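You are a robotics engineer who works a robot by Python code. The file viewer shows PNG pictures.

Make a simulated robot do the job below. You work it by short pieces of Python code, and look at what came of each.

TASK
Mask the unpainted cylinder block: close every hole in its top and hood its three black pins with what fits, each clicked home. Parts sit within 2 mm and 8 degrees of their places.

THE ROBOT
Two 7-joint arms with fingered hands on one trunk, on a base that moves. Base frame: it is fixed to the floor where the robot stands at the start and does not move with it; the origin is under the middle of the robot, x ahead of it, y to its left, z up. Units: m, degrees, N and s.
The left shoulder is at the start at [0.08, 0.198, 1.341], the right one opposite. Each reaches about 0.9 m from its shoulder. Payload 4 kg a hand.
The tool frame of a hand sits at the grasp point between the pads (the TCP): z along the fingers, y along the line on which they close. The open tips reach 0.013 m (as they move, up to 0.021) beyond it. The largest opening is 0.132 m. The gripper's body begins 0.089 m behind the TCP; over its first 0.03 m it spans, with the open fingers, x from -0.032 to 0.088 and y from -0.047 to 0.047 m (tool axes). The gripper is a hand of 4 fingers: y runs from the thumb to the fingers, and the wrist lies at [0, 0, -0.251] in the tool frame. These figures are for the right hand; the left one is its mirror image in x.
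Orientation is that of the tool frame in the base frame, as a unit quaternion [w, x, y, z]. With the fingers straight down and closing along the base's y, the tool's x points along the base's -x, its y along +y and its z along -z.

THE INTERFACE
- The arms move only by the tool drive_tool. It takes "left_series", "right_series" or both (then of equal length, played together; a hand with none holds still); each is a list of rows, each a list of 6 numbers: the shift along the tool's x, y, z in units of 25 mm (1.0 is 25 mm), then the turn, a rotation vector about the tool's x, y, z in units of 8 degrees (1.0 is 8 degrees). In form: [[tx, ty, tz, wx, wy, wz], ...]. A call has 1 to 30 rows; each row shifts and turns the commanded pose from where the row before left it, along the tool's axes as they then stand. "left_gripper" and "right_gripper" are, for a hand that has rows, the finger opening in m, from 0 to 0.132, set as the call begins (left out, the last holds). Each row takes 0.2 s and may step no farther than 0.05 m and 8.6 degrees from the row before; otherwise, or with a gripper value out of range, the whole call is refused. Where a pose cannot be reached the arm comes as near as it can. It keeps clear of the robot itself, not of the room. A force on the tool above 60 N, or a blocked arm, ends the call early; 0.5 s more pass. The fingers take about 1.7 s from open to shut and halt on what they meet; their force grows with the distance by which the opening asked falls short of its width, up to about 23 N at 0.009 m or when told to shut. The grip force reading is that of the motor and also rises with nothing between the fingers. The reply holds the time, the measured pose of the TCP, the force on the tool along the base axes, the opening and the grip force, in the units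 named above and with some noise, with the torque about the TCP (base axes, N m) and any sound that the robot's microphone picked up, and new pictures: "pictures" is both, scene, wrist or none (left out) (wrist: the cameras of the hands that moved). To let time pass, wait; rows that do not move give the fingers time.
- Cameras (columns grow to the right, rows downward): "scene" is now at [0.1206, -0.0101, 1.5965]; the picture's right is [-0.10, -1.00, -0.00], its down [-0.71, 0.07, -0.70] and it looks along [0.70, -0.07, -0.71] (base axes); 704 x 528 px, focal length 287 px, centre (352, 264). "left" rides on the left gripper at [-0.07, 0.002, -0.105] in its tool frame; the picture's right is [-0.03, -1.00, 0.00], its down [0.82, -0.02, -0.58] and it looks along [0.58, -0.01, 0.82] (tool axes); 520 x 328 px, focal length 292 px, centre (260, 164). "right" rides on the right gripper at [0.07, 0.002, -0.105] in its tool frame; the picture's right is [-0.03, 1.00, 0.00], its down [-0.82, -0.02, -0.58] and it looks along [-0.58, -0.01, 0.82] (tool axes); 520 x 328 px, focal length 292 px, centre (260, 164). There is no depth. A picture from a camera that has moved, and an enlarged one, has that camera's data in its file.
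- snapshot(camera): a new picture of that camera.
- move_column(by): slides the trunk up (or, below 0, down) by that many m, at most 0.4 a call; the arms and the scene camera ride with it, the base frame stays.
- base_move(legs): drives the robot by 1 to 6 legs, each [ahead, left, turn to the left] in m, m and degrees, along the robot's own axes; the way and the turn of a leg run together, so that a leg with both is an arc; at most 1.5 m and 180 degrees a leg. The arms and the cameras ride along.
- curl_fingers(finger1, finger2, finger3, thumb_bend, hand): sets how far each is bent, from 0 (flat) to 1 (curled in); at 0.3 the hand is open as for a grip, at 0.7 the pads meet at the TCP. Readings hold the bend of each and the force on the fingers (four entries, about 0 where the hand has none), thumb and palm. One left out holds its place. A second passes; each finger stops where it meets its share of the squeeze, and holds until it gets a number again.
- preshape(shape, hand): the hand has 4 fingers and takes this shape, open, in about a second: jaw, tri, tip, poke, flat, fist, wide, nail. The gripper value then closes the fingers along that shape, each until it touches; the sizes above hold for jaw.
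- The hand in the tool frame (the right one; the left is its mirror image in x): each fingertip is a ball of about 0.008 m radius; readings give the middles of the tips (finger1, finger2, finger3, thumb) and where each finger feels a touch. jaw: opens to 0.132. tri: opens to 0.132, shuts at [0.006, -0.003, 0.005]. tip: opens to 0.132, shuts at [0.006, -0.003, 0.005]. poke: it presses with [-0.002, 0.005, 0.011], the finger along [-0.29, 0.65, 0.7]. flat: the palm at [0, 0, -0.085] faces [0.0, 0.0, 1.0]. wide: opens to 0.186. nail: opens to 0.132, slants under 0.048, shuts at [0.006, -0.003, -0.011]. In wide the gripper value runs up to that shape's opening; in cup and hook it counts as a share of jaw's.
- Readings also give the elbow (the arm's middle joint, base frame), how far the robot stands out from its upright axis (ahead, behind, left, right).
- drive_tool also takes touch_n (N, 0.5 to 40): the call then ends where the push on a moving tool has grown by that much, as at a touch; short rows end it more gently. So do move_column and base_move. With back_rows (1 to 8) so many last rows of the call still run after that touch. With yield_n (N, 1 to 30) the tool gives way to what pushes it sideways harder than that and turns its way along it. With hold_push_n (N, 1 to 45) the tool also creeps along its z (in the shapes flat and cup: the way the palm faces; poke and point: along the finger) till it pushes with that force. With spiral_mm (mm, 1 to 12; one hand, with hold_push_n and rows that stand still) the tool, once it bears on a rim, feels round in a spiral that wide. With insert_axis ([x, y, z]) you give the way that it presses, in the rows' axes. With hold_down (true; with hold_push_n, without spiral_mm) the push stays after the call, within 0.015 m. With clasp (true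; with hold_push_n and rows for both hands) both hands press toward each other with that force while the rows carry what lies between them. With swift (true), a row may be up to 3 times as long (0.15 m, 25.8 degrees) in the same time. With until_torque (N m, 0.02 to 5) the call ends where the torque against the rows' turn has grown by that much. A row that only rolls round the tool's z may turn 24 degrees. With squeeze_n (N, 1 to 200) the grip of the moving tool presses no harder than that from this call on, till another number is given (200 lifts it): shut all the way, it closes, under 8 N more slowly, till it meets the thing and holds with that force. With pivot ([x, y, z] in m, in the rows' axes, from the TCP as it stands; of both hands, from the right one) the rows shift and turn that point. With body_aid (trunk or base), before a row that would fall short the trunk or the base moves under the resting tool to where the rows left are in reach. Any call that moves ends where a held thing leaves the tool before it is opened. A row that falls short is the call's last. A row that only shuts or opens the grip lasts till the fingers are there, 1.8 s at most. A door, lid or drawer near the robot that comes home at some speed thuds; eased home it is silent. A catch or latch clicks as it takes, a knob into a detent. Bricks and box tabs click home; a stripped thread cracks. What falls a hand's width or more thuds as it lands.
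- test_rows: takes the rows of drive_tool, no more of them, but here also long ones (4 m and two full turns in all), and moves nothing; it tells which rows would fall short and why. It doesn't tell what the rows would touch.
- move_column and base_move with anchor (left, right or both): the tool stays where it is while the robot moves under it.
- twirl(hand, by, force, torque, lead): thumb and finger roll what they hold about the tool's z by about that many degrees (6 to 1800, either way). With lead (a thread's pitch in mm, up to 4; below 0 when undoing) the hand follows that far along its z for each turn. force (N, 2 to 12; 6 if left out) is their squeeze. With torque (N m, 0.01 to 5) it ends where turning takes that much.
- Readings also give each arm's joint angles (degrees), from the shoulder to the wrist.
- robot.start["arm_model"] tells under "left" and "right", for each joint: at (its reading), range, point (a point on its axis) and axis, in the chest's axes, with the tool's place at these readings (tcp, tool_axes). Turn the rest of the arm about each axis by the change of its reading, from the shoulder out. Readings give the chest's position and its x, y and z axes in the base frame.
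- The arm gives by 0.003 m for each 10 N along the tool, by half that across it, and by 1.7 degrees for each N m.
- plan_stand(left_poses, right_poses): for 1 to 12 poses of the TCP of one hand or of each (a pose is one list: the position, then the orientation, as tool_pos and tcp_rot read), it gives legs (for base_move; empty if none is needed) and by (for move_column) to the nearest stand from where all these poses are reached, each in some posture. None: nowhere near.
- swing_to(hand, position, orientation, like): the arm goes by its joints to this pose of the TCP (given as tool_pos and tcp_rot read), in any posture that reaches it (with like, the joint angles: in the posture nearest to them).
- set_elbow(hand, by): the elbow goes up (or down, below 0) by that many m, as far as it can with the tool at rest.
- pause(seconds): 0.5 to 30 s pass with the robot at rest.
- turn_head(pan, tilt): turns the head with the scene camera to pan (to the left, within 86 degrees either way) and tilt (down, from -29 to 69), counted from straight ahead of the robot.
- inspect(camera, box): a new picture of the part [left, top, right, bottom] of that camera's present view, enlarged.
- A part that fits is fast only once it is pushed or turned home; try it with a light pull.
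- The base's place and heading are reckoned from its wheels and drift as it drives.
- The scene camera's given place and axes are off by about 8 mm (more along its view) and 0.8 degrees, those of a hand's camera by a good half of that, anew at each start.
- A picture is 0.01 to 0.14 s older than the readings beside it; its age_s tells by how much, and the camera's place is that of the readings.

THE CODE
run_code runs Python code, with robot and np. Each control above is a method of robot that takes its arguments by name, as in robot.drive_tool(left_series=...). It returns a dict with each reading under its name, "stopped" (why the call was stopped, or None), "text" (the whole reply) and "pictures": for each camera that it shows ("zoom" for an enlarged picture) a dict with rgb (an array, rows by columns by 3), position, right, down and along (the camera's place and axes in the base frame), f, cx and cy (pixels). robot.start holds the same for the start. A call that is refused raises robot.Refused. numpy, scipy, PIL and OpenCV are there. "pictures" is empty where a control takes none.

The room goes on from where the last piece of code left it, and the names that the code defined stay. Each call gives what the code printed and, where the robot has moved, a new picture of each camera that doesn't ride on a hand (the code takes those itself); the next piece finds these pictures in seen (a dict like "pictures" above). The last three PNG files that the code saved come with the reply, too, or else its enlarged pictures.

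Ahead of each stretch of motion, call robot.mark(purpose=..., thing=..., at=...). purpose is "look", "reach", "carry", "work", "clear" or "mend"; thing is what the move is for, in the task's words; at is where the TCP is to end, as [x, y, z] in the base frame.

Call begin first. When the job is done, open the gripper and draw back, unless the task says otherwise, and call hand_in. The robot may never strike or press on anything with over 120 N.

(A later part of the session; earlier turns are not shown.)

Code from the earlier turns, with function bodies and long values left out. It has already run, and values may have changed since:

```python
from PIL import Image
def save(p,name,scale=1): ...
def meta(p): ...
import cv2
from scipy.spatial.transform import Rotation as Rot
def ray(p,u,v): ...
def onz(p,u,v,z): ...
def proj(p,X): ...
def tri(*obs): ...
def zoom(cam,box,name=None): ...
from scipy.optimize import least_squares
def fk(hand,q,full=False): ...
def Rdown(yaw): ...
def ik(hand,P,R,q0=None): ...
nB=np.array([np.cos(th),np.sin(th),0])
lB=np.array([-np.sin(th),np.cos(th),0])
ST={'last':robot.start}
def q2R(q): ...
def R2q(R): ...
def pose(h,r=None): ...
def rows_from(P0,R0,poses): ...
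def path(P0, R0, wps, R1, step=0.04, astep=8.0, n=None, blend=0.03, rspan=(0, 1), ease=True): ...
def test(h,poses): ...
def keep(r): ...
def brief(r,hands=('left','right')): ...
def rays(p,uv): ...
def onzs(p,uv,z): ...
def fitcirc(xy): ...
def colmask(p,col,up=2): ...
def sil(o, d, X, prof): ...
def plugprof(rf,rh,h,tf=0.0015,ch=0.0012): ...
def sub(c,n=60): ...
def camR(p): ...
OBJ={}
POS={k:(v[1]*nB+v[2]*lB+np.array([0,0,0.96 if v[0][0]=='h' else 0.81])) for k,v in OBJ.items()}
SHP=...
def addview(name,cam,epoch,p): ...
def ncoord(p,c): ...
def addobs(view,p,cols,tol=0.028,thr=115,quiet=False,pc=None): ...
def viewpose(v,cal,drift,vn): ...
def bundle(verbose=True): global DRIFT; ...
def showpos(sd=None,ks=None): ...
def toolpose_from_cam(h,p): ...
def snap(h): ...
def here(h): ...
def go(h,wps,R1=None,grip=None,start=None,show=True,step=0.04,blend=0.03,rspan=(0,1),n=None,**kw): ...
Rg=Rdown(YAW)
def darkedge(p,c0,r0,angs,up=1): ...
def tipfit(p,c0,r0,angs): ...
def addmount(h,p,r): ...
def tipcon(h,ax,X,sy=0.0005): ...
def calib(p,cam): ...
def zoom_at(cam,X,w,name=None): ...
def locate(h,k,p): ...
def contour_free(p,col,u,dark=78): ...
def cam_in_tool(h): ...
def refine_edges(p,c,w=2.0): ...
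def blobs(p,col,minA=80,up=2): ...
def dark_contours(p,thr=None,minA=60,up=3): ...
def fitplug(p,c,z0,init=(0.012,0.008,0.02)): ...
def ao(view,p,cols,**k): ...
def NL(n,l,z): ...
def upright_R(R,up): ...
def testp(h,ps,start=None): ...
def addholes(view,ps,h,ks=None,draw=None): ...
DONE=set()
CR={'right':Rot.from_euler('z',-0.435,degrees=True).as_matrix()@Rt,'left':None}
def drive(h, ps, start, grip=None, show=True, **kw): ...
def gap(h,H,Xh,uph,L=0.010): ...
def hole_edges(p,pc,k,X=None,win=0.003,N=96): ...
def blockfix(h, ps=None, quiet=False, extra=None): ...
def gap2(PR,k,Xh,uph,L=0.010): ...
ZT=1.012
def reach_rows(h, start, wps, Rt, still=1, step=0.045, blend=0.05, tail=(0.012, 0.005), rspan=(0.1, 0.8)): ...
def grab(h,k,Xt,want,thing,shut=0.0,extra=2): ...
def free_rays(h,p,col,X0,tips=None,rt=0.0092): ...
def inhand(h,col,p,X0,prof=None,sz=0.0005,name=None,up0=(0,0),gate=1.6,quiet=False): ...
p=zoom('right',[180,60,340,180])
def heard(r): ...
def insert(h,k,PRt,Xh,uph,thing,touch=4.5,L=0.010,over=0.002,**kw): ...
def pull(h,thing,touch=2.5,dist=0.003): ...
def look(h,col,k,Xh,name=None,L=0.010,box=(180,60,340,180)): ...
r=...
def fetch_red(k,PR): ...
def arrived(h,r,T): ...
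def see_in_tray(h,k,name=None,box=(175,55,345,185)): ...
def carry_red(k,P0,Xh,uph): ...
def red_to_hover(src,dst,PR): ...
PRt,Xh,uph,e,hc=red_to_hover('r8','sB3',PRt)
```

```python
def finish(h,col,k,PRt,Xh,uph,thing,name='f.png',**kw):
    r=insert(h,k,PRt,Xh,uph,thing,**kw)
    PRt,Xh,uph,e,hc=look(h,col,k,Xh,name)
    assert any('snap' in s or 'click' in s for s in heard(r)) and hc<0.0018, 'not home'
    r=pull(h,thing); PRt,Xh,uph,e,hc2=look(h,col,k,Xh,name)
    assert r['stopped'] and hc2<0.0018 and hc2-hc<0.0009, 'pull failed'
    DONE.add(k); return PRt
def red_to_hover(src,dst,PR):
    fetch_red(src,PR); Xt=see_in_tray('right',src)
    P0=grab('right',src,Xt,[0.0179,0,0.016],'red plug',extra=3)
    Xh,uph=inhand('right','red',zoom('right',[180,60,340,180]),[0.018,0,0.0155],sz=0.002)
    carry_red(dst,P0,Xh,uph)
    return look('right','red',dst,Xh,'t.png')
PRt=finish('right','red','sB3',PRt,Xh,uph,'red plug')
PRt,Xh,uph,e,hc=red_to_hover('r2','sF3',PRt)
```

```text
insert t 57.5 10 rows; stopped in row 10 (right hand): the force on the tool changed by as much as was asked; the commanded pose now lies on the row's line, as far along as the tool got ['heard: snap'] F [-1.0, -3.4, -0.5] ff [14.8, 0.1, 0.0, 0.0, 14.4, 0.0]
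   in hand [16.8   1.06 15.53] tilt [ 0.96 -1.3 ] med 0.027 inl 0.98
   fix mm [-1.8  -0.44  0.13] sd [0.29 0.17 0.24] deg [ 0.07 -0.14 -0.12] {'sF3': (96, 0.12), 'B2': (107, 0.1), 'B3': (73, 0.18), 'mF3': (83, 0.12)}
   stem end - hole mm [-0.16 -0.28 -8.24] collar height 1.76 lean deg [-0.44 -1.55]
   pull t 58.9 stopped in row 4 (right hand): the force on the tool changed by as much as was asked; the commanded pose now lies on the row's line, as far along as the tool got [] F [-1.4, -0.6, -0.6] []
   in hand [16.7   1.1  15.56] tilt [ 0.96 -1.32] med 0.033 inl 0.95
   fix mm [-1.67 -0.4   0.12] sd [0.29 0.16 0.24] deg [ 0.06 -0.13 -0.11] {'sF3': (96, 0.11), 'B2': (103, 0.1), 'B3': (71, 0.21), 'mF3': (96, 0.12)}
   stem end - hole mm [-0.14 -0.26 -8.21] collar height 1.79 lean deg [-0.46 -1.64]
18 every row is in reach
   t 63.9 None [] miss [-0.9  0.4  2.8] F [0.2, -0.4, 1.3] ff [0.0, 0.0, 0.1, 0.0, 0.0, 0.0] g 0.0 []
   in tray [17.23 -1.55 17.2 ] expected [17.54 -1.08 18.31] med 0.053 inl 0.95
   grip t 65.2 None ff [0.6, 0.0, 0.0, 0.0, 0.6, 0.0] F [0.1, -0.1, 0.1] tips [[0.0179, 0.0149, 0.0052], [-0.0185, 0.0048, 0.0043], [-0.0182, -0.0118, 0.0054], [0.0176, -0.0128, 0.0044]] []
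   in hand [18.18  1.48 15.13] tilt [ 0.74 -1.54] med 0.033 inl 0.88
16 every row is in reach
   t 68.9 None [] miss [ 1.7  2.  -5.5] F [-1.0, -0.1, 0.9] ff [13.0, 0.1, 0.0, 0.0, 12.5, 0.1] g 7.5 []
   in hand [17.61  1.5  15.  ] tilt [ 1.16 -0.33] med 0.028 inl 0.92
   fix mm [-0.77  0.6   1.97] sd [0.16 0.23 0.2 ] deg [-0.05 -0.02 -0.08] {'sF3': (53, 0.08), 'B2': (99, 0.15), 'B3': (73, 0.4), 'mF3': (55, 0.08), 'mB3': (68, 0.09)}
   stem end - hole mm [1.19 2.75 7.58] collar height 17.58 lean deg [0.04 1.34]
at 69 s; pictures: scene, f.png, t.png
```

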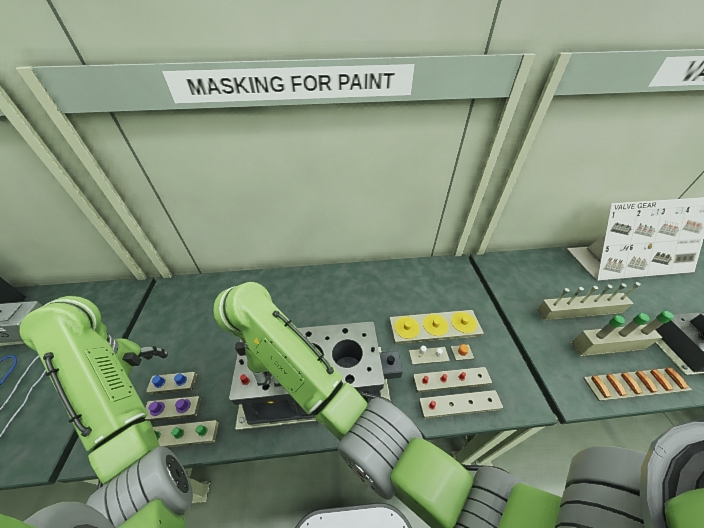

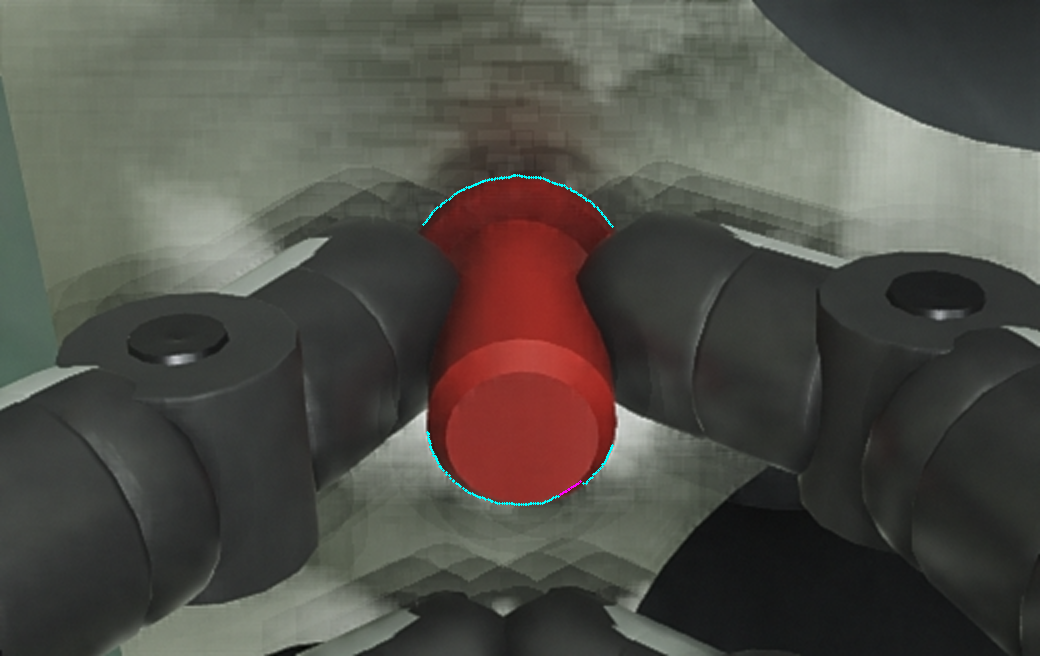

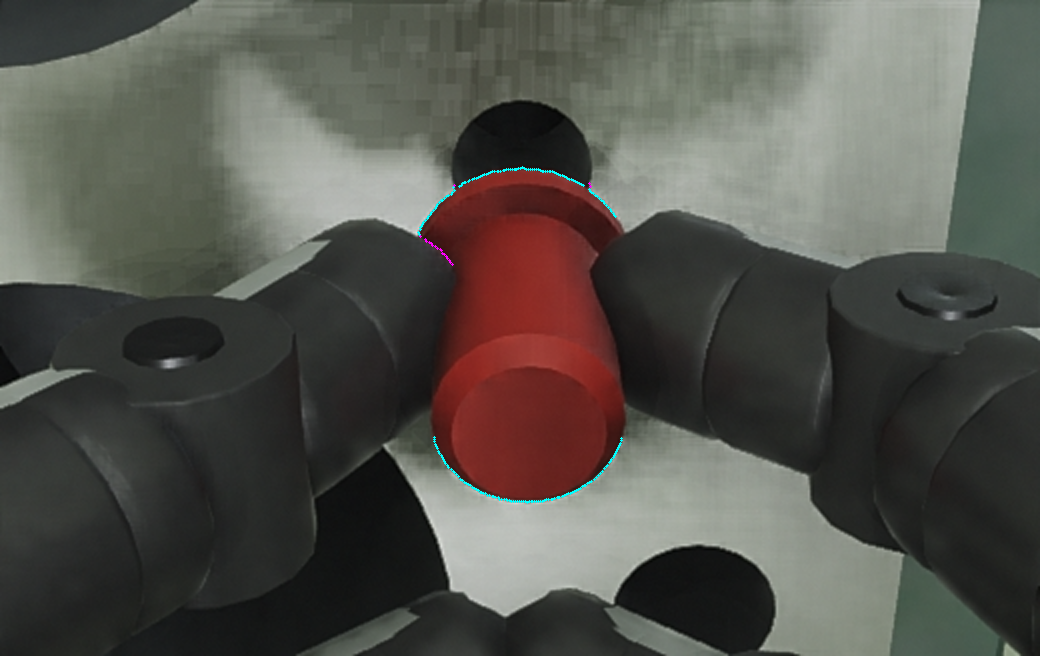

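```python
PRt=finish('right','red','sF3',PRt,Xh,uph,'red plug',touch=8,over=0.005)
```

```text
insert t 71.8 12 rows; None ['heard: snap'] F [-0.4, -1.1, 5.6] ff [14.9, 0.0, 0.0, 0.0, 15.1, 0.0]
   in hand [17.45  1.69 14.93] tilt [ 1.08 -1.07] med 0.025 inl 0.9
   fix mm [-0.3  -0.48  0.15] sd [0.21 0.22 0.28] deg [-0.01 -0.02 -0.01] {'B2': (109, 0.12), 'B3': (81, 0.16), 'mB3': (77, 0.1)}
   stem end - hole mm [ 0.03 -0.17 -9.18] collar height 0.82 lean deg [-0.14 -0.76]
   pull t 73.1 None [] F [0.3, 1.6, 2.7] ['right_mean force: [0.96, 1.55, 2.06]']
   in hand [17.19  1.51 14.83] tilt [ 1.16 -1.34] med 0.03 inl 0.87
   fix mm [0.32 0.81 0.61] sd [0.22 0.22 0.29] deg [0.04 0.01 0.  ] {'B2': (109, 0.12), 'B3': (81, 0.19), 'mB3': (77, 0.1)}
   stem end - hole mm [-0.07 -0.22 -8.93] collar height 1.07 lean deg [-0.16 -0.91]
Traceback (most recent call last):
  File "code46", line 2, in <module>
    PRt=finish('right','red','sF3',PRt,Xh,uph,'red plug',touch=8,over=0.005)
  File "code45", line 7, in finish
    assert r['stopped'] and hc2<0.0018 and hc2-hc<0.0009, 'pull failed'
           ^^^^^^^^^^^^^^^^^^^^^^^^^^^^^^^^^^^^^^^^^^^^^
AssertionError: pull failed
at 73 s; pictures: scene, f.png
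```

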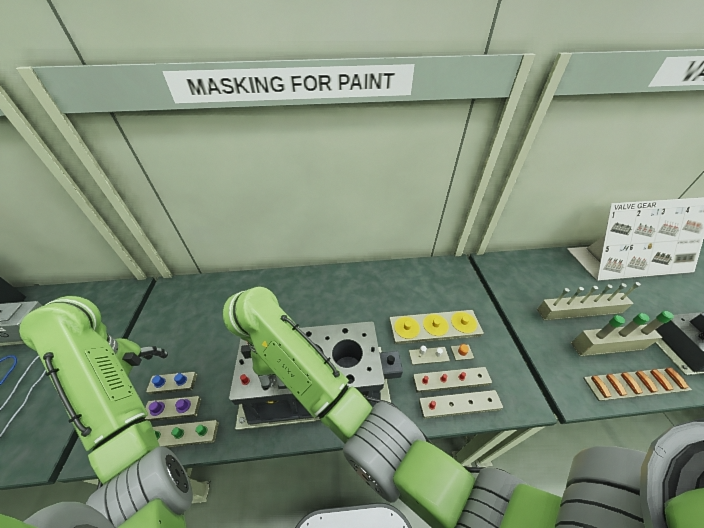

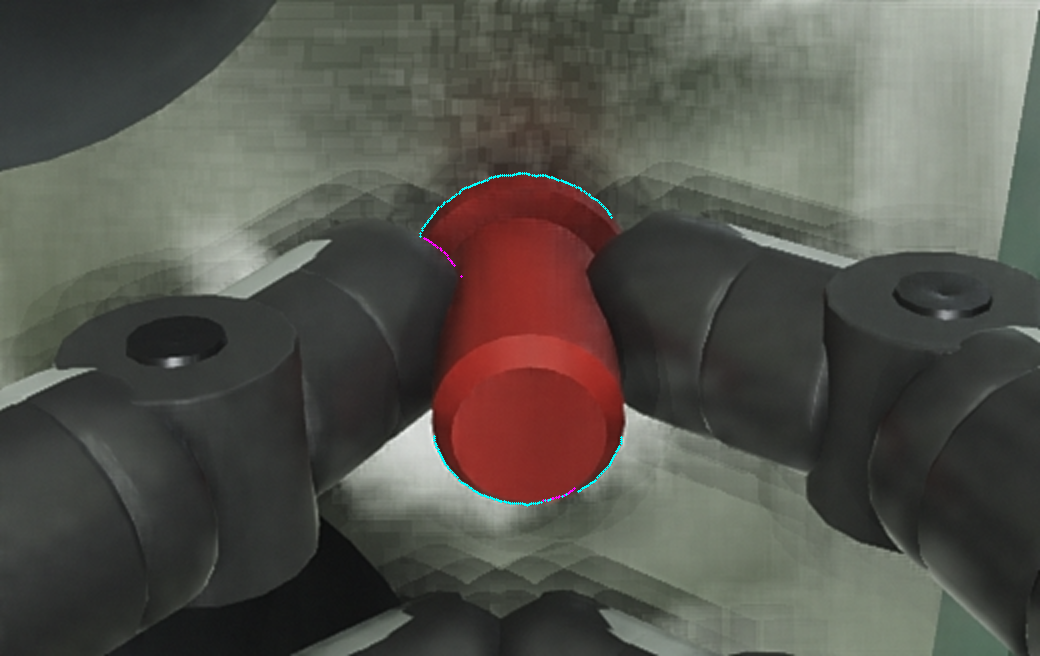

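```python
def pull(h,thing,net=2.5,dist=0.006):
    P,R=here(h); Rc=CR[h]; f0=max(0,ST['last'][h+'_ft_force'][2])
    dist=dist+0.001*f0
    ps=[(P+[0,0,z],Rc) for z in np.linspace(dist/5,dist,5)]+[(P+[0,0,dist],Rc)]
    robot.mark(purpose='work',thing=thing,at=(P+[0,0,0.002]).tolist())
    r=drive(h,ps,(P,Rc),touch_n=net,show=False)
    print('   pull t',r['time_s'],r['stopped'],heard(r),'F',r[h+'_ft_force'],[l for l in r['text'].split('\n') if h+'_mean' in l])
    return r
r=pull('right','red plug'); PRt,Xh,uph,e,hc=look('right','red','sF3',Xh,'f.png')
```

```text
pull t 74.0 stopped in row 2 (right hand): the force on the tool changed by as much as was asked; the commanded pose now lies on the row's line, as far along as the tool got [] F [2.0, 2.9, -0.1] []
   in hand [16.92  1.34 14.96] tilt [ 1.17 -1.48] med 0.025 inl 0.95
   fix mm [0.24 0.86 0.55] sd [0.21 0.22 0.28] deg [ 0.03 -0.01  0.02] {'B2': (111, 0.11), 'B3': (81, 0.21), 'mB3': (77, 0.1)}
   stem end - hole mm [-0.08 -0.26 -8.78] collar height 1.22 lean deg [-0.23 -1.07]
at 74 s; pictures: scene, f.png
```

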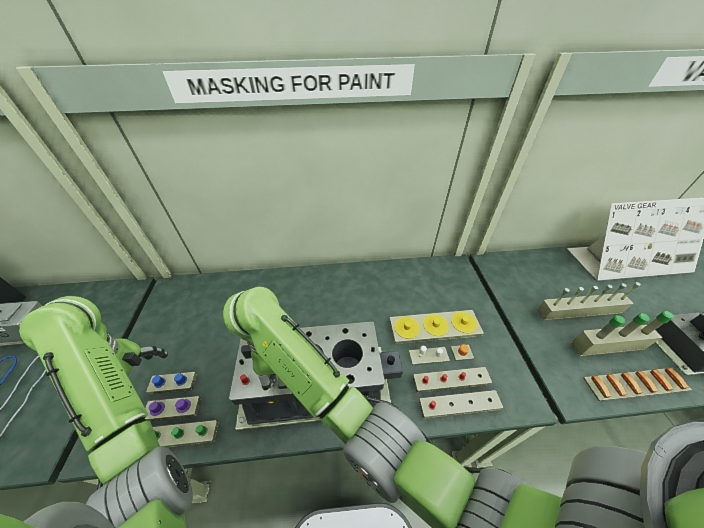

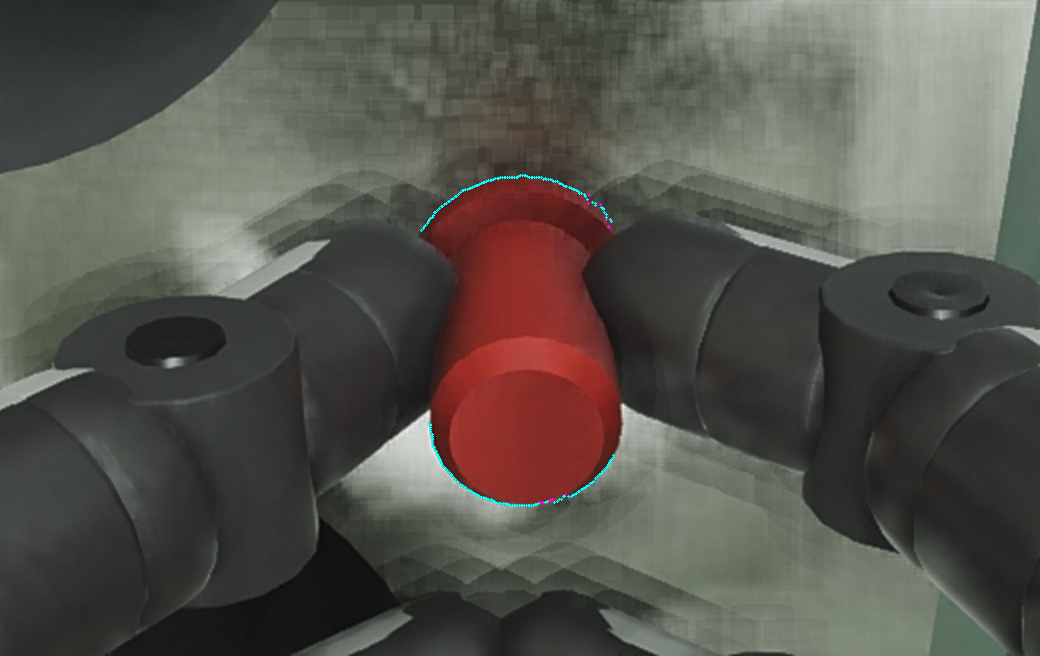

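```python
def pull(h,thing,net=3.0,dist=0.006):
    P,R=here(h); Rc=CR[h]; f0=max(0,ST['last'][h+'_ft_force'][2])
    dist=dist+0.0012*f0; n=int(np.ceil(dist/0.0014))
    ps=[(P+[0,0,z],Rc) for z in np.linspace(dist/n,dist,n)]+[(P+[0,0,dist],Rc)]
    robot.mark(purpose='work',thing=thing,at=(P+[0,0,0.002]).tolist())
    r=drive(h,ps,(P,Rc),touch_n=net+f0,show=False)
    print('   pull t',r['time_s'],'f0',f0,r['stopped'],heard(r),'F',r[h+'_ft_force'],[l for l in r['text'].split('\n') if h+'_mean' in l])
    return r
r=pull('right','red plug'); PRt,Xh,uph,e,hc=look('right','red','sF3',Xh,'f.png')
assert r['stopped'] and hc<0.002
DONE.add('sF3')
PRt,Xh,uph,e,hc=red_to_hover('r7','sB2',PRt)
```

```text
pull t 75.2 f0 0 stopped in row 4 (right hand): the force on the tool changed by as much as was asked; the commanded pose now lies on the row's line, as far along as the tool got [] F [0.0, -0.7, -1.0] []
   in hand [17.31  1.45 14.97] tilt [ 1.21 -1.51] med 0.026 inl 0.99
   fix mm [0.29 0.87 0.63] sd [0.22 0.22 0.28] deg [ 0.02 -0.01  0.01] {'B2': (109, 0.11), 'B3': (80, 0.17), 'mB3': (77, 0.1)}
   stem end - hole mm [-0.08 -0.31 -8.57] collar height 1.43 lean deg [-0.29 -1.13]
18 every row is in reach
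   t 80.3 None [] miss [-0.8 -3.   1.3] F [1.3, -0.5, 1.3] ff [0.1, 0.0, 0.8, 0.1, 0.1, 0.0] g 0.0 []
   in tray [14.82 -0.79 15.55] expected [14.47  0.04 16.77] med 0.062 inl 0.97
   grip t 82.8 None ff [7.4, 0.0, 0.0, 0.1, 7.2, 0.0] F [0.2, 0.1, -0.8] tips [[0.0182, 0.0121, 0.0035], [-0.0177, 0.0068, 0.0051], [-0.018, -0.0029, 0.0038], [0.0185, -0.0131, 0.0043]] []
   in hand [18.97  0.33 14.66] tilt [ 0.83 -0.34] med 0.029 inl 0.94
14 every row is in reach
   t 86.2 None [] miss [-1.   3.  -2.6] F [0.9, 0.0, 0.0] ff [9.8, 0.1, 0.0, 0.2, 9.4, 0.0] g 7.4 []
   in hand [20.22  0.24 14.74] tilt [ 1.8  -0.21] med 0.026 inl 0.99
   fix mm [-0.37  0.05  1.19] sd [0.12 0.08 0.1 ] deg [-0.01  0.05 -0.06] {'sF2': (84, 0.11), 'sB2': (43, 0.06), 'B1': (93, 0.14), 'B2': (79, 0.16), 'mF2': (72, 0.11), 'mB2': (50, 0.09), 'B3': (125, 0.22), 'mB3': (96, 0.11)}
   stem end - hole mm [-1.45  1.55  9.55] collar height 19.55 lean deg [-1.1   0.73]
at 86 s; pictures: scene, f.png, t.png
```

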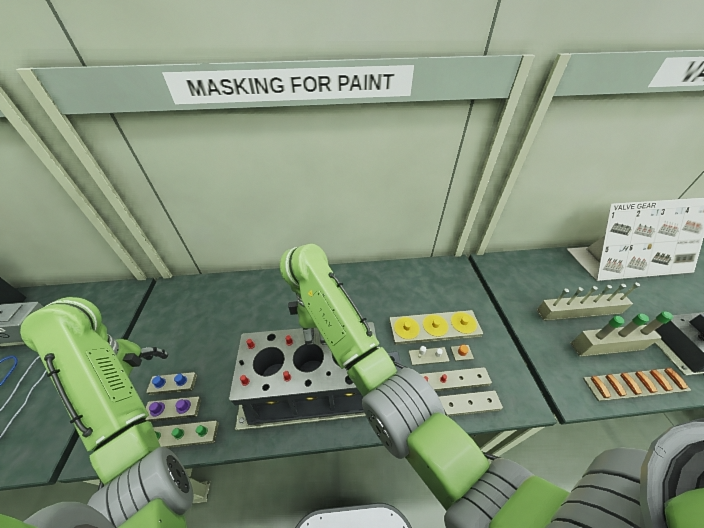

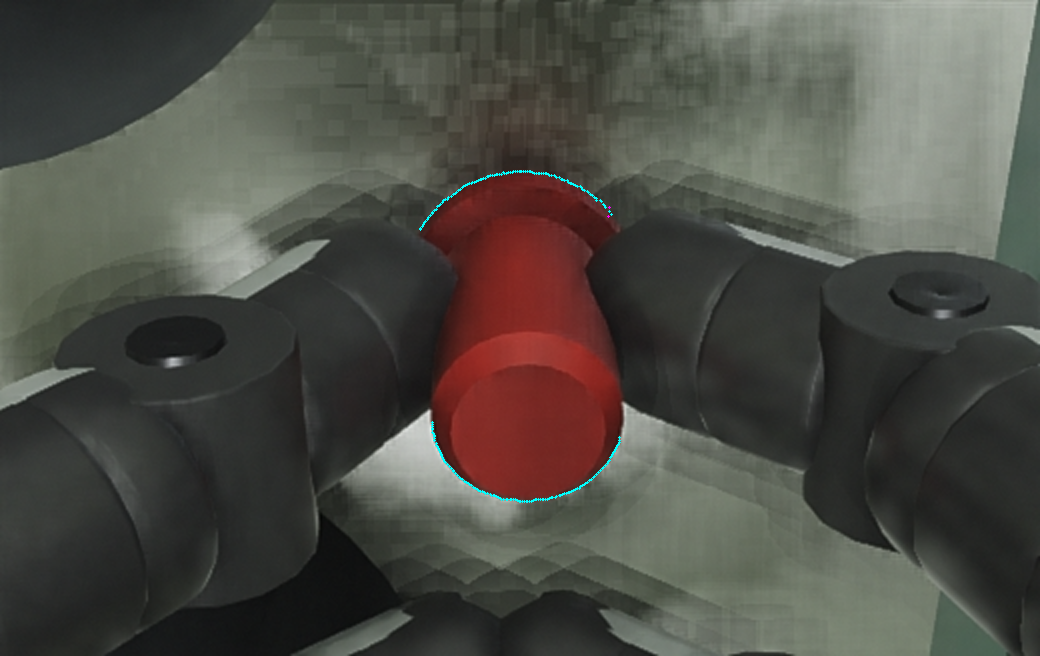

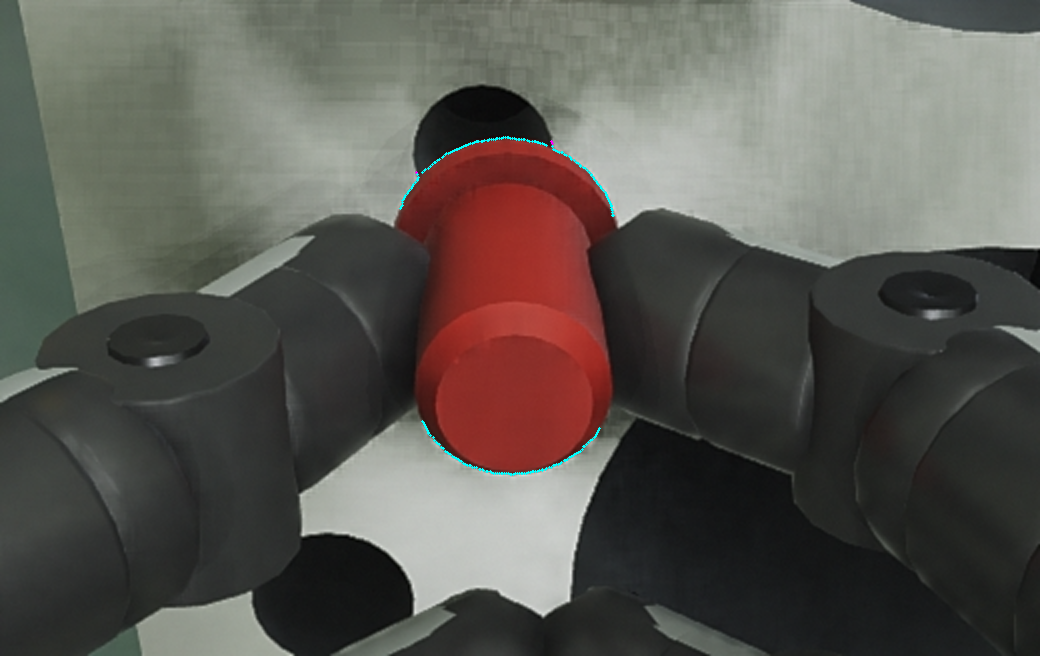

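```python
def scenefix(ps):
    pf=calib(snap('scene'),'scene'); E=[]; seen_=set()
    for p in ps:
        for k in [k for k in OBJ if OBJ[k][0][0]=='h' and k not in DONE and k not in seen_]:
            X,pts=hole_edges(p,calib(p,'scene'),k,win=0.004)
            if X is None or len(pts)<60 or np.linalg.norm(X-POS[k])>0.006: continue
            E.append((k,ncoord(p,pts),SHP[OBJ[k][0]][0])); seen_.add(k)
    o0=pf['position']; R0_=camR(pf)
    def res(v,k,nc,r0):
        R=Rot.from_rotvec(v[3:]).as_matrix()@R0_; o=o0+v[:3]; d=nc@R.T; Y=o+d*((POS[k][2]-o[2])/d[:,2])[:,None]
        return (np.linalg.norm(Y[:,:2]-POS[k][:2],axis=1)-r0)*1000
    f=lambda v:np.concatenate([res(v,*e)/0.2/np.sqrt(len(e[1])/12) for e in E]+[v[:3]/0.002,v[3:]/np.radians(0.15)])
    v=least_squares(f,np.zeros(6),x_scale=[0.001]*3+[0.002]*3,loss='soft_l1').x
    print('scene fix',(v[:3]*1000).round(1),np.degrees(v[3:]).round(2),sorted(seen_))
    return o0+v[:3],Rot.from_rotvec(v[3:]).as_matrix()@R0_
def seated(p,o,R,k,col):
    pc=dict(p); pc['position']=o; pc['right'],pc['down'],pc['along']=R[:,0],R[:,1],R[:,2]
    u=proj(pc,POS[k]+[0,0,0.012]); bl=blobs(p,col,100)
    if not bl: return None
    c=min(bl,key=lambda c:np.linalg.norm(c.mean(0)-u))
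    if np.linalg.norm(c.mean(0)-u)>25: return None
    d=rays(pc,sub(c,120)); prof=plugprof(*SHP[col]); F=np.eye(3)
    def res(v):
        Rp=Rot.from_rotvec([v[1],v[2],0]).as_matrix(); X=POS[k]+[0,0,v[0]]
        return sil(Rp.T@(o-X),d@Rp,np.zeros(3),prof)*1000
    s=least_squares(res,[0,0,0],x_scale=[0.001,0.02,0.02],loss='cauchy',f_scale=0.2)
    print('  ',k,col,'height mm %.2f'%(s.x[0]*1000),'tilt',np.degrees(s.x[1:]).round(1),'med',np.median(np.abs(s.fun)).round(2))
    return s.x
p=zoom_at('scene',POS['B3']-0.01*lB,100,'s.png'); p2=zoom_at('scene',POS['B2']-0.04*nB,100)
o,R=scenefix([p,p2])
for k in ['sB4','sF4','sB3','sF3']: seated(p,o,R,k,'red')
p=zoom_at('scene',NL(0.68,-0.28,0.8),110,'s2.png')
```

```text
scene fix [-0.2 -0.3  0.1] [ 0.02  0.04 -0.01] ['B2', 'B3', 'mB3', 'mF2', 'mF3', 'sF2']
   sB4 red height mm 0.23 tilt [ 0.1 -0.5] med 0.07
   sF4 red height mm 0.17 tilt [ 0.2 -0.2] med 0.06
   sB3 red height mm 0.14 tilt [ 0.1 -0.5] med 0.07
   sF3 red height mm 0.19 tilt [ 0.2 -0.2] med 0.05
at 86 s; pictures: s.png, s2.png
```

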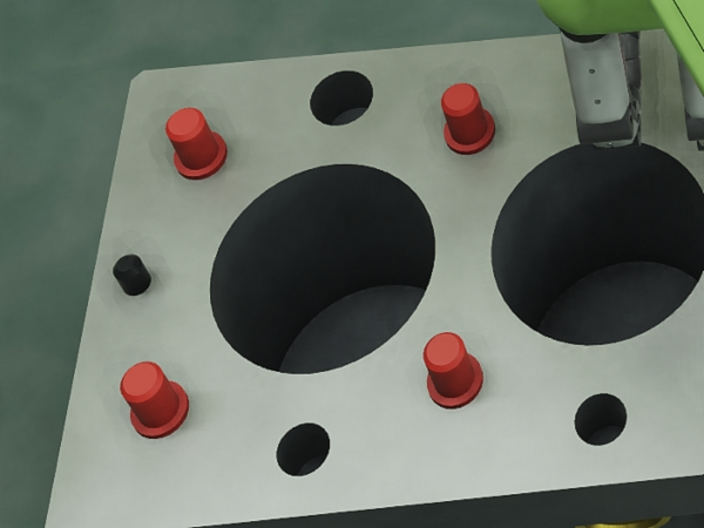

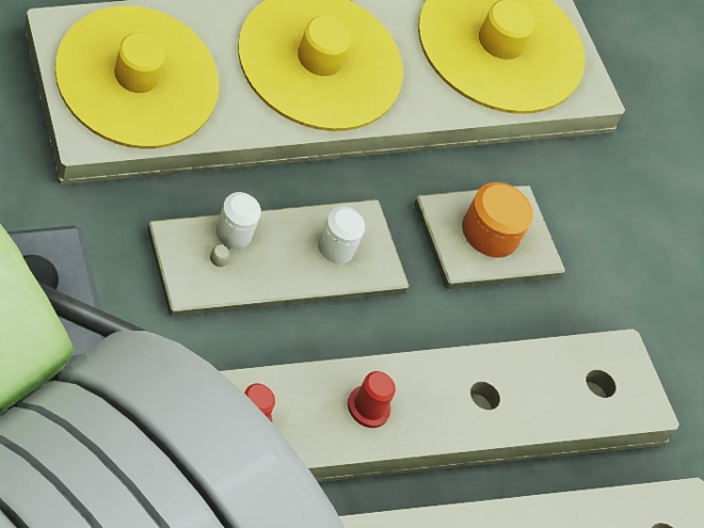

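```python
def finish(h,col,k,PRt,Xh,uph,thing,name='f.png',touch=5,over=0.005,**kw):
    r=insert(h,k,PRt,Xh,uph,thing,touch=touch,over=over,**kw)
    PRt,Xh,uph,e,hc=look(h,col,k,Xh,name)
    assert any('snap' in s or 'click' in s for s in heard(r)) and hc<0.0028, 'not home'
    r=pull(h,thing); PRt,Xh,uph,e,hc2=look(h,col,k,Xh,name)
    assert r['stopped'] and not heard(r) and hc2<0.0028 and hc2-hc<0.0012, 'pull failed'
    DONE.add(k); return PRt
def fetch_red(k,PR):
    h='right'; P0=PR[0]; CR[h]=PR[1]; T=POS[k]+[0,0,0.0175]-Rg@np.array([0.0179,0,0])
    wps=[np.r_[P0[:2],ZT+0.004],NL(P0@nB,-0.16,ZT),T+[0,0,0.075],T]
    ps=reach_rows(h,(P0,CR[h]),wps,Rg,blend=0.05,step=0.047)
    t=testp(h,ps[1:]); print(len(ps),t)
    assert 'every row' in t
    robot.mark(purpose='reach',thing='red plug',at=T.tolist())
    r=drive(h,ps,(P0,CR[h]),grip=0.031,show=False); arrived(h,r,T); return r
def red_to_hover(src,dst,PR):
    fetch_red(src,PR); Xt=see_in_tray('right',src)
    P0=grab('right',src,Xt,[0.0178,0,float(np.clip(Xt[2],0.016,0.0185))],'red plug',extra=3)
    Xh,uph=inhand('right','red',zoom('right',[180,60,340,180]),[0.018,0,0.017],sz=0.002)
    carry_red(dst,P0,Xh,uph)
    return look('right','red',dst,Xh,'t.png')
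PRt,Xh,uph,e,hc=look('right','red','sB2',Xh)
PRt=finish('right','red','sB2',PRt,Xh,uph,'red plug')
PRt,Xh,uph,e,hc=red_to_hover('r1','sF2',PRt)
assert np.linalg.norm(e[:2])<0.005 and hc>0.015
PRt=finish('right','red','sF2',PRt,Xh,uph,'red plug')
```

```text
in hand [20.2   0.24 14.82] tilt [ 1.82 -0.14] med 0.025 inl 0.98
   fix mm [-0.39  0.07  1.21] sd [0.12 0.08 0.11] deg [-0.02  0.05 -0.07] {'sF2': (80, 0.1), 'sB2': (44, 0.06), 'B1': (93, 0.15), 'B2': (78, 0.15), 'mF2': (71, 0.1), 'mB2': (50, 0.1), 'B3': (123, 0.23), 'mB3': (96, 0.11)}
   stem end - hole mm [-1.45  1.57  9.48] collar height 19.48 lean deg [-1.1   0.82]
   insert t 89.0 13 rows; stopped in row 11 (right hand): the force on the tool changed by as much as was asked; the commanded pose now lies on the row's line, as far along as the tool got ['heard: snap'] F [-1.0, -0.2, 0.9] ff [10.0, 0.0, 0.0, 0.1, 9.5, 0.1]
   in hand [20.47  0.67 14.92] tilt [ 1.76 -0.97] med 0.023 inl 1.0
   fix mm [-0.78  0.77  0.51] sd [0.16 0.09 0.16] deg [ 0.09 -0.01 -0.09] {'sF2': (96, 0.12), 'B1': (99, 0.09), 'B2': (82, 0.15), 'mF2': (96, 0.14), 'B3': (115, 0.19), 'mB3': (96, 0.11)}
   stem end - hole mm [-0.04 -0.17 -8.95] collar height 1.05 lean deg [-0.24 -0.91]
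   pull t 90.2 f0 0.9 stopped in row 4 (right hand): the force on the tool changed by as much as was asked; the commanded pose now lies on the row's line, as far along as the tool got [] F [-0.7, -1.2, -1.4] []
   in hand [20.75  0.6  15.06] tilt [ 1.64 -1.17] med 0.024 inl 0.97
   fix mm [-0.25 -0.42 -0.32] sd [0.16 0.09 0.15] deg [-0.03 -0.07  0.03] {'sF2': (90, 0.11), 'B1': (99, 0.08), 'B2': (84, 0.15), 'mF2': (88, 0.13), 'B3': (118, 0.22), 'mB3': (96, 0.12)}
   stem end - hole mm [-0.13 -0.19 -8.65] collar height 1.35 lean deg [-0.27 -1.32]
16 every row is in reach
   t 94.9 None [] miss [ 0.4  0.2 -0.6] F [0.2, -0.5, 0.1] ff [0.1, 0.0, 0.0, 0.1, 0.0, 0.1] g 0.1 []
   in tray [17.27  0.5  17.32] expected [18.22  0.35 16.93] med 0.054 inl 0.93
   grip t 96.8 None ff [6.8, 0.0, 0.0, 0.0, 6.8, 0.0] F [0.6, 0.2, -0.4] tips [[0.0179, 0.0128, 0.0048], [-0.0181, 0.0063, 0.0031], [-0.0175, -0.0055, 0.0042], [0.0183, -0.0127, 0.0048]] []
   in hand [17.15  0.97 15.08] tilt [-0.28 -1.81] med 0.043 inl 0.85
13 every row is in reach
   t 100.5 None [] miss [ 2.9 -2.   0.1] F [-0.5, 0.6, 0.2] ff [15.0, 0.0, 0.0, 0.1, 14.6, 0.1] g 15.6 []
   in hand [16.59  0.99 15.11] tilt [ 1.61 -1.14] med 0.022 inl 0.98
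   fix mm [-0.77 -0.94  0.13] sd [0.13 0.07 0.14] deg [ 0.1  -0.09  0.07] {'sF2': (41, 0.06), 'B1': (111, 0.15), 'mF1': (32, 0.16), 'B2': (96, 0.2), 'mF2': (45, 0.08), 'mB2': (38, 0.1), 'B3': (131, 0.19), 'mF3': (96, 0.14)}
   stem end - hole mm [ 2.74 -2.5  11.36] collar height 21.35 lean deg [-1.88  1.34]
   insert t 103.0 13 rows; stopped in row 10 (right hand): the force on the tool changed by as much as was asked; the commanded pose now lies on the row's line, as far along as the tool got ['heard: snap'] F [0.3, -5.8, 0.1] ff [14.6, 0.1, 0.0, 0.0, 16.6, 0.0]
   in hand [16.65  0.18 15.14] tilt [ 1.61 -2.36] med 0.02 inl 1.0
   fix mm [-0.03 -1.07  0.41] sd [0.18 0.08 0.2 ] deg [ 0.16 -0.12 -0.04] {'B1': (111, 0.09), 'mF1': (32, 0.09), 'B2': (77, 0.27), 'mB2': (81, 0.15), 'B3': (102, 0.3), 'mF3': (96, 0.14)}
   stem end - hole mm [-0.15 -0.3  -8.53] collar height 1.47 lean deg [-0.21 -1.04]
   pull t 104.1 f0 0.1 stopped in row 3 (right hand): the force on the tool changed by as much as was asked; the commanded pose now lies on the row's line, as far along as the tool got [] F [1.3, -3.5, 0.2] []
   in hand [1.659e+01 1.000e-02 1.517e+01] tilt [ 1.6  -2.33] med 0.02 inl 0.99
   fix mm [-0.05 -1.03  0.47] sd [0.18 0.08 0.21] deg [ 0.17 -0.14 -0.03] {'B1': (111, 0.09), 'mF1': (32, 0.09), 'B2': (77, 0.26), 'mB2': (81, 0.15), 'B3': (102, 0.27), 'mF3': (96, 0.14)}
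   stem end - hole mm [-0.14 -0.31 -8.55] collar height 1.45 lean deg [-0.21 -1.08]
at 104 s; pictures: scene, t.png, f.png
```

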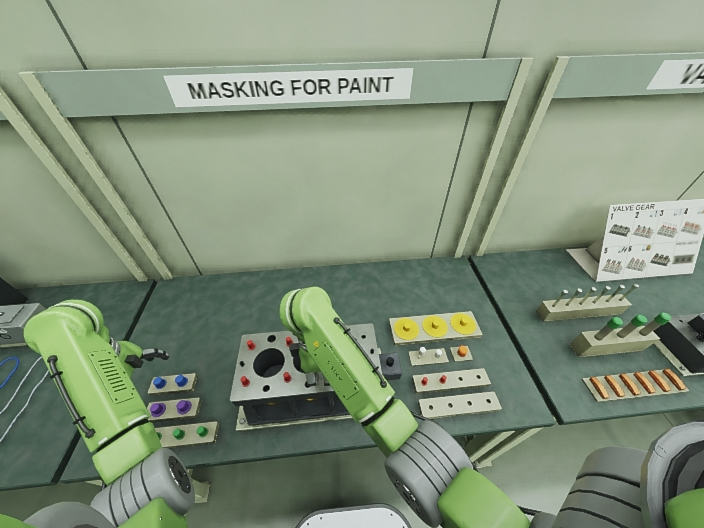

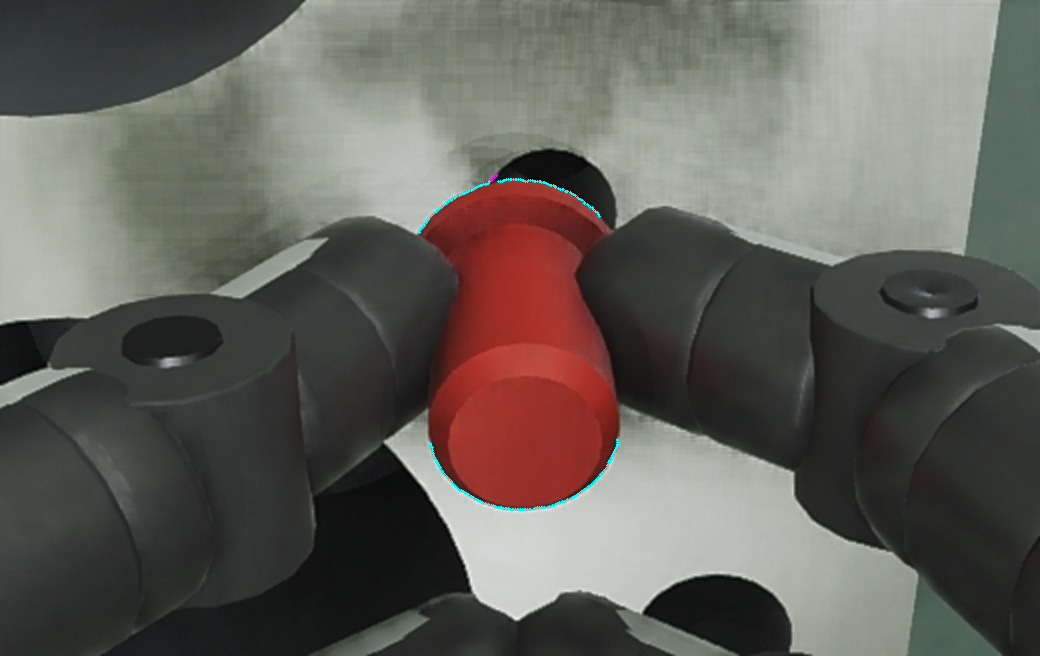

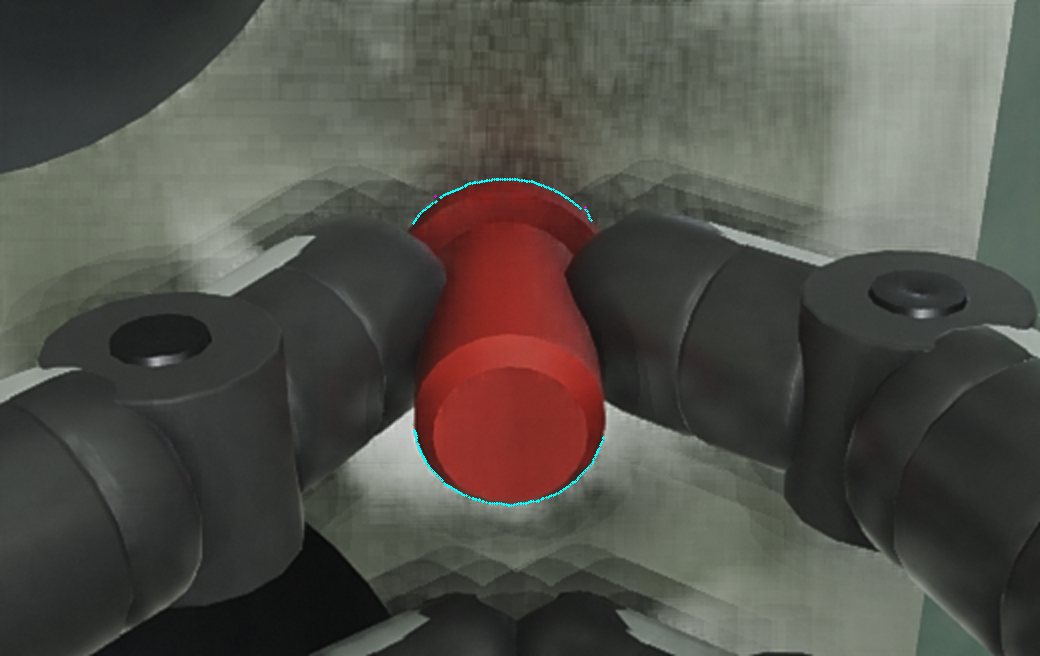

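```python
ZH={}
def look(h,col,k,Xh,name=None,L=0.010,box=(180,60,340,180)):
    p=zoom(h,box); Xh,uph=inhand(h,col,p,[Xh[0],Xh[1],ZH[h]],sz=0.0004,name=name); PRt=blockfix(h); e,hc=gap2(PRt,k,Xh,uph,L); return PRt,Xh,uph,e,hc
def red_to_hover(src,dst,PR):
    fetch_red(src,PR); Xt=see_in_tray('right',src); zz=float(np.clip(Xt[2],0.016,0.0185))
    P0=grab('right',src,Xt,[0.0178,0,zz],'red plug',extra=3); ZH['right']=zz-0.0007
    Xh,uph=inhand('right','red',zoom('right',[180,60,340,180]),[0.018,0,ZH['right']],sz=0.0004)
    carry_red(dst,P0,Xh,uph)
    return look('right','red',dst,Xh,'t.png')
for src,dst in [('r6','sB1'),('r5','sF1')]:
    PRt,Xh,uph,e,hc=red_to_hover(src,dst,PRt)
    assert np.linalg.norm(e[:2])<0.005 and hc>0.015
    PRt=finish('right','red',dst,PRt,Xh,uph,'red plug')
```

```text
15 every row is in reach
   t 108.6 None [] miss [-0.7  4.5  0.7] F [-0.1, -1.0, 0.1] ff [0.0, 0.0, 0.0, 0.1, 0.1, 0.1] g 0.1 []
   in tray [21.01 -1.84 17.13] expected [22.02 -2.   18.18] med 0.046 inl 0.98
   grip t 110.9 None ff [1.1, 0.0, 0.0, 0.1, 1.4, 0.0] F [-0.8, -0.4, -0.1] tips [[0.0177, 0.014, 0.0045], [-0.0181, 0.0073, 0.005], [-0.0178, -0.0063, 0.005], [0.0182, -0.0142, 0.005]] []
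   in hand [17.94  0.96 16.39] tilt [ 0.57 -1.77] med 0.035 inl 0.74
11 every row is in reach
   t 113.6 None [] miss [-1.   1.3  0.3] F [0.0, -0.2, 0.0] ff [14.6, 0.0, 0.1, 0.0, 14.3, 0.1] g 16.5 []
   in hand [17.59  1.35 16.4 ] tilt [-0.36 -0.64] med 0.027 inl 0.99
   fix mm [-0.59  0.84  0.08] sd [0.12 0.06 0.09] deg [ 0.   -0.06 -0.11] {'sF1': (85, 0.12), 'sB1': (45, 0.07), 'B1': (85, 0.18), 'mF1': (71, 0.09), 'mB1': (52, 0.09), 'B2': (127, 0.21), 'mB2': (96, 0.11), 'B3': (57, 0.27)}
   stem end - hole mm [-1.8   2.48 11.32] collar height 21.32 lean deg [1.2  0.65]
   insert t 115.3 13 rows; stopped in row 6 (right hand): the force on the tool changed by as much as was asked; the commanded pose now lies on the row's line, as far along as the tool got [] F [-0.5, 0.0, -0.3] ff [15.2, 0.0, 0.1, 0.0, 14.5, 0.0]
   in hand [17.33  1.53 16.39] tilt [-1.12 -1.89] med 0.026 inl 0.95
   fix mm [-0.83 -0.47 -1.45] sd [0.16 0.07 0.12] deg [ 0.04 -0.04 -0.09] {'sF1': (78, 0.1), 'B1': (66, 0.18), 'mF1': (64, 0.08), 'mB1': (25, 0.04), 'B2': (129, 0.26), 'mB2': (75, 0.1)}
   stem end - hole mm [ 1.14 -1.2   0.54] collar height 10.53 lean deg [ 0.32 -1.38]
Traceback (most recent call last):
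  File "code51", line 14, in <module>
    PRt=finish('right','red',dst,PRt,Xh,uph,'red plug')
  File "code50", line 5, in finish
    assert any('snap' in s or 'click' in s for s in heard(r)) and hc<0.0028, 'not home'
           ^^^^^^^^^^^^^^^^^^^^^^^^^^^^^^^^^^^^^^^^^^^^^^^^^^^^^^^^^^^^^^^^
AssertionError: not home
at 115 s; pictures: scene, t.png, f.png
```

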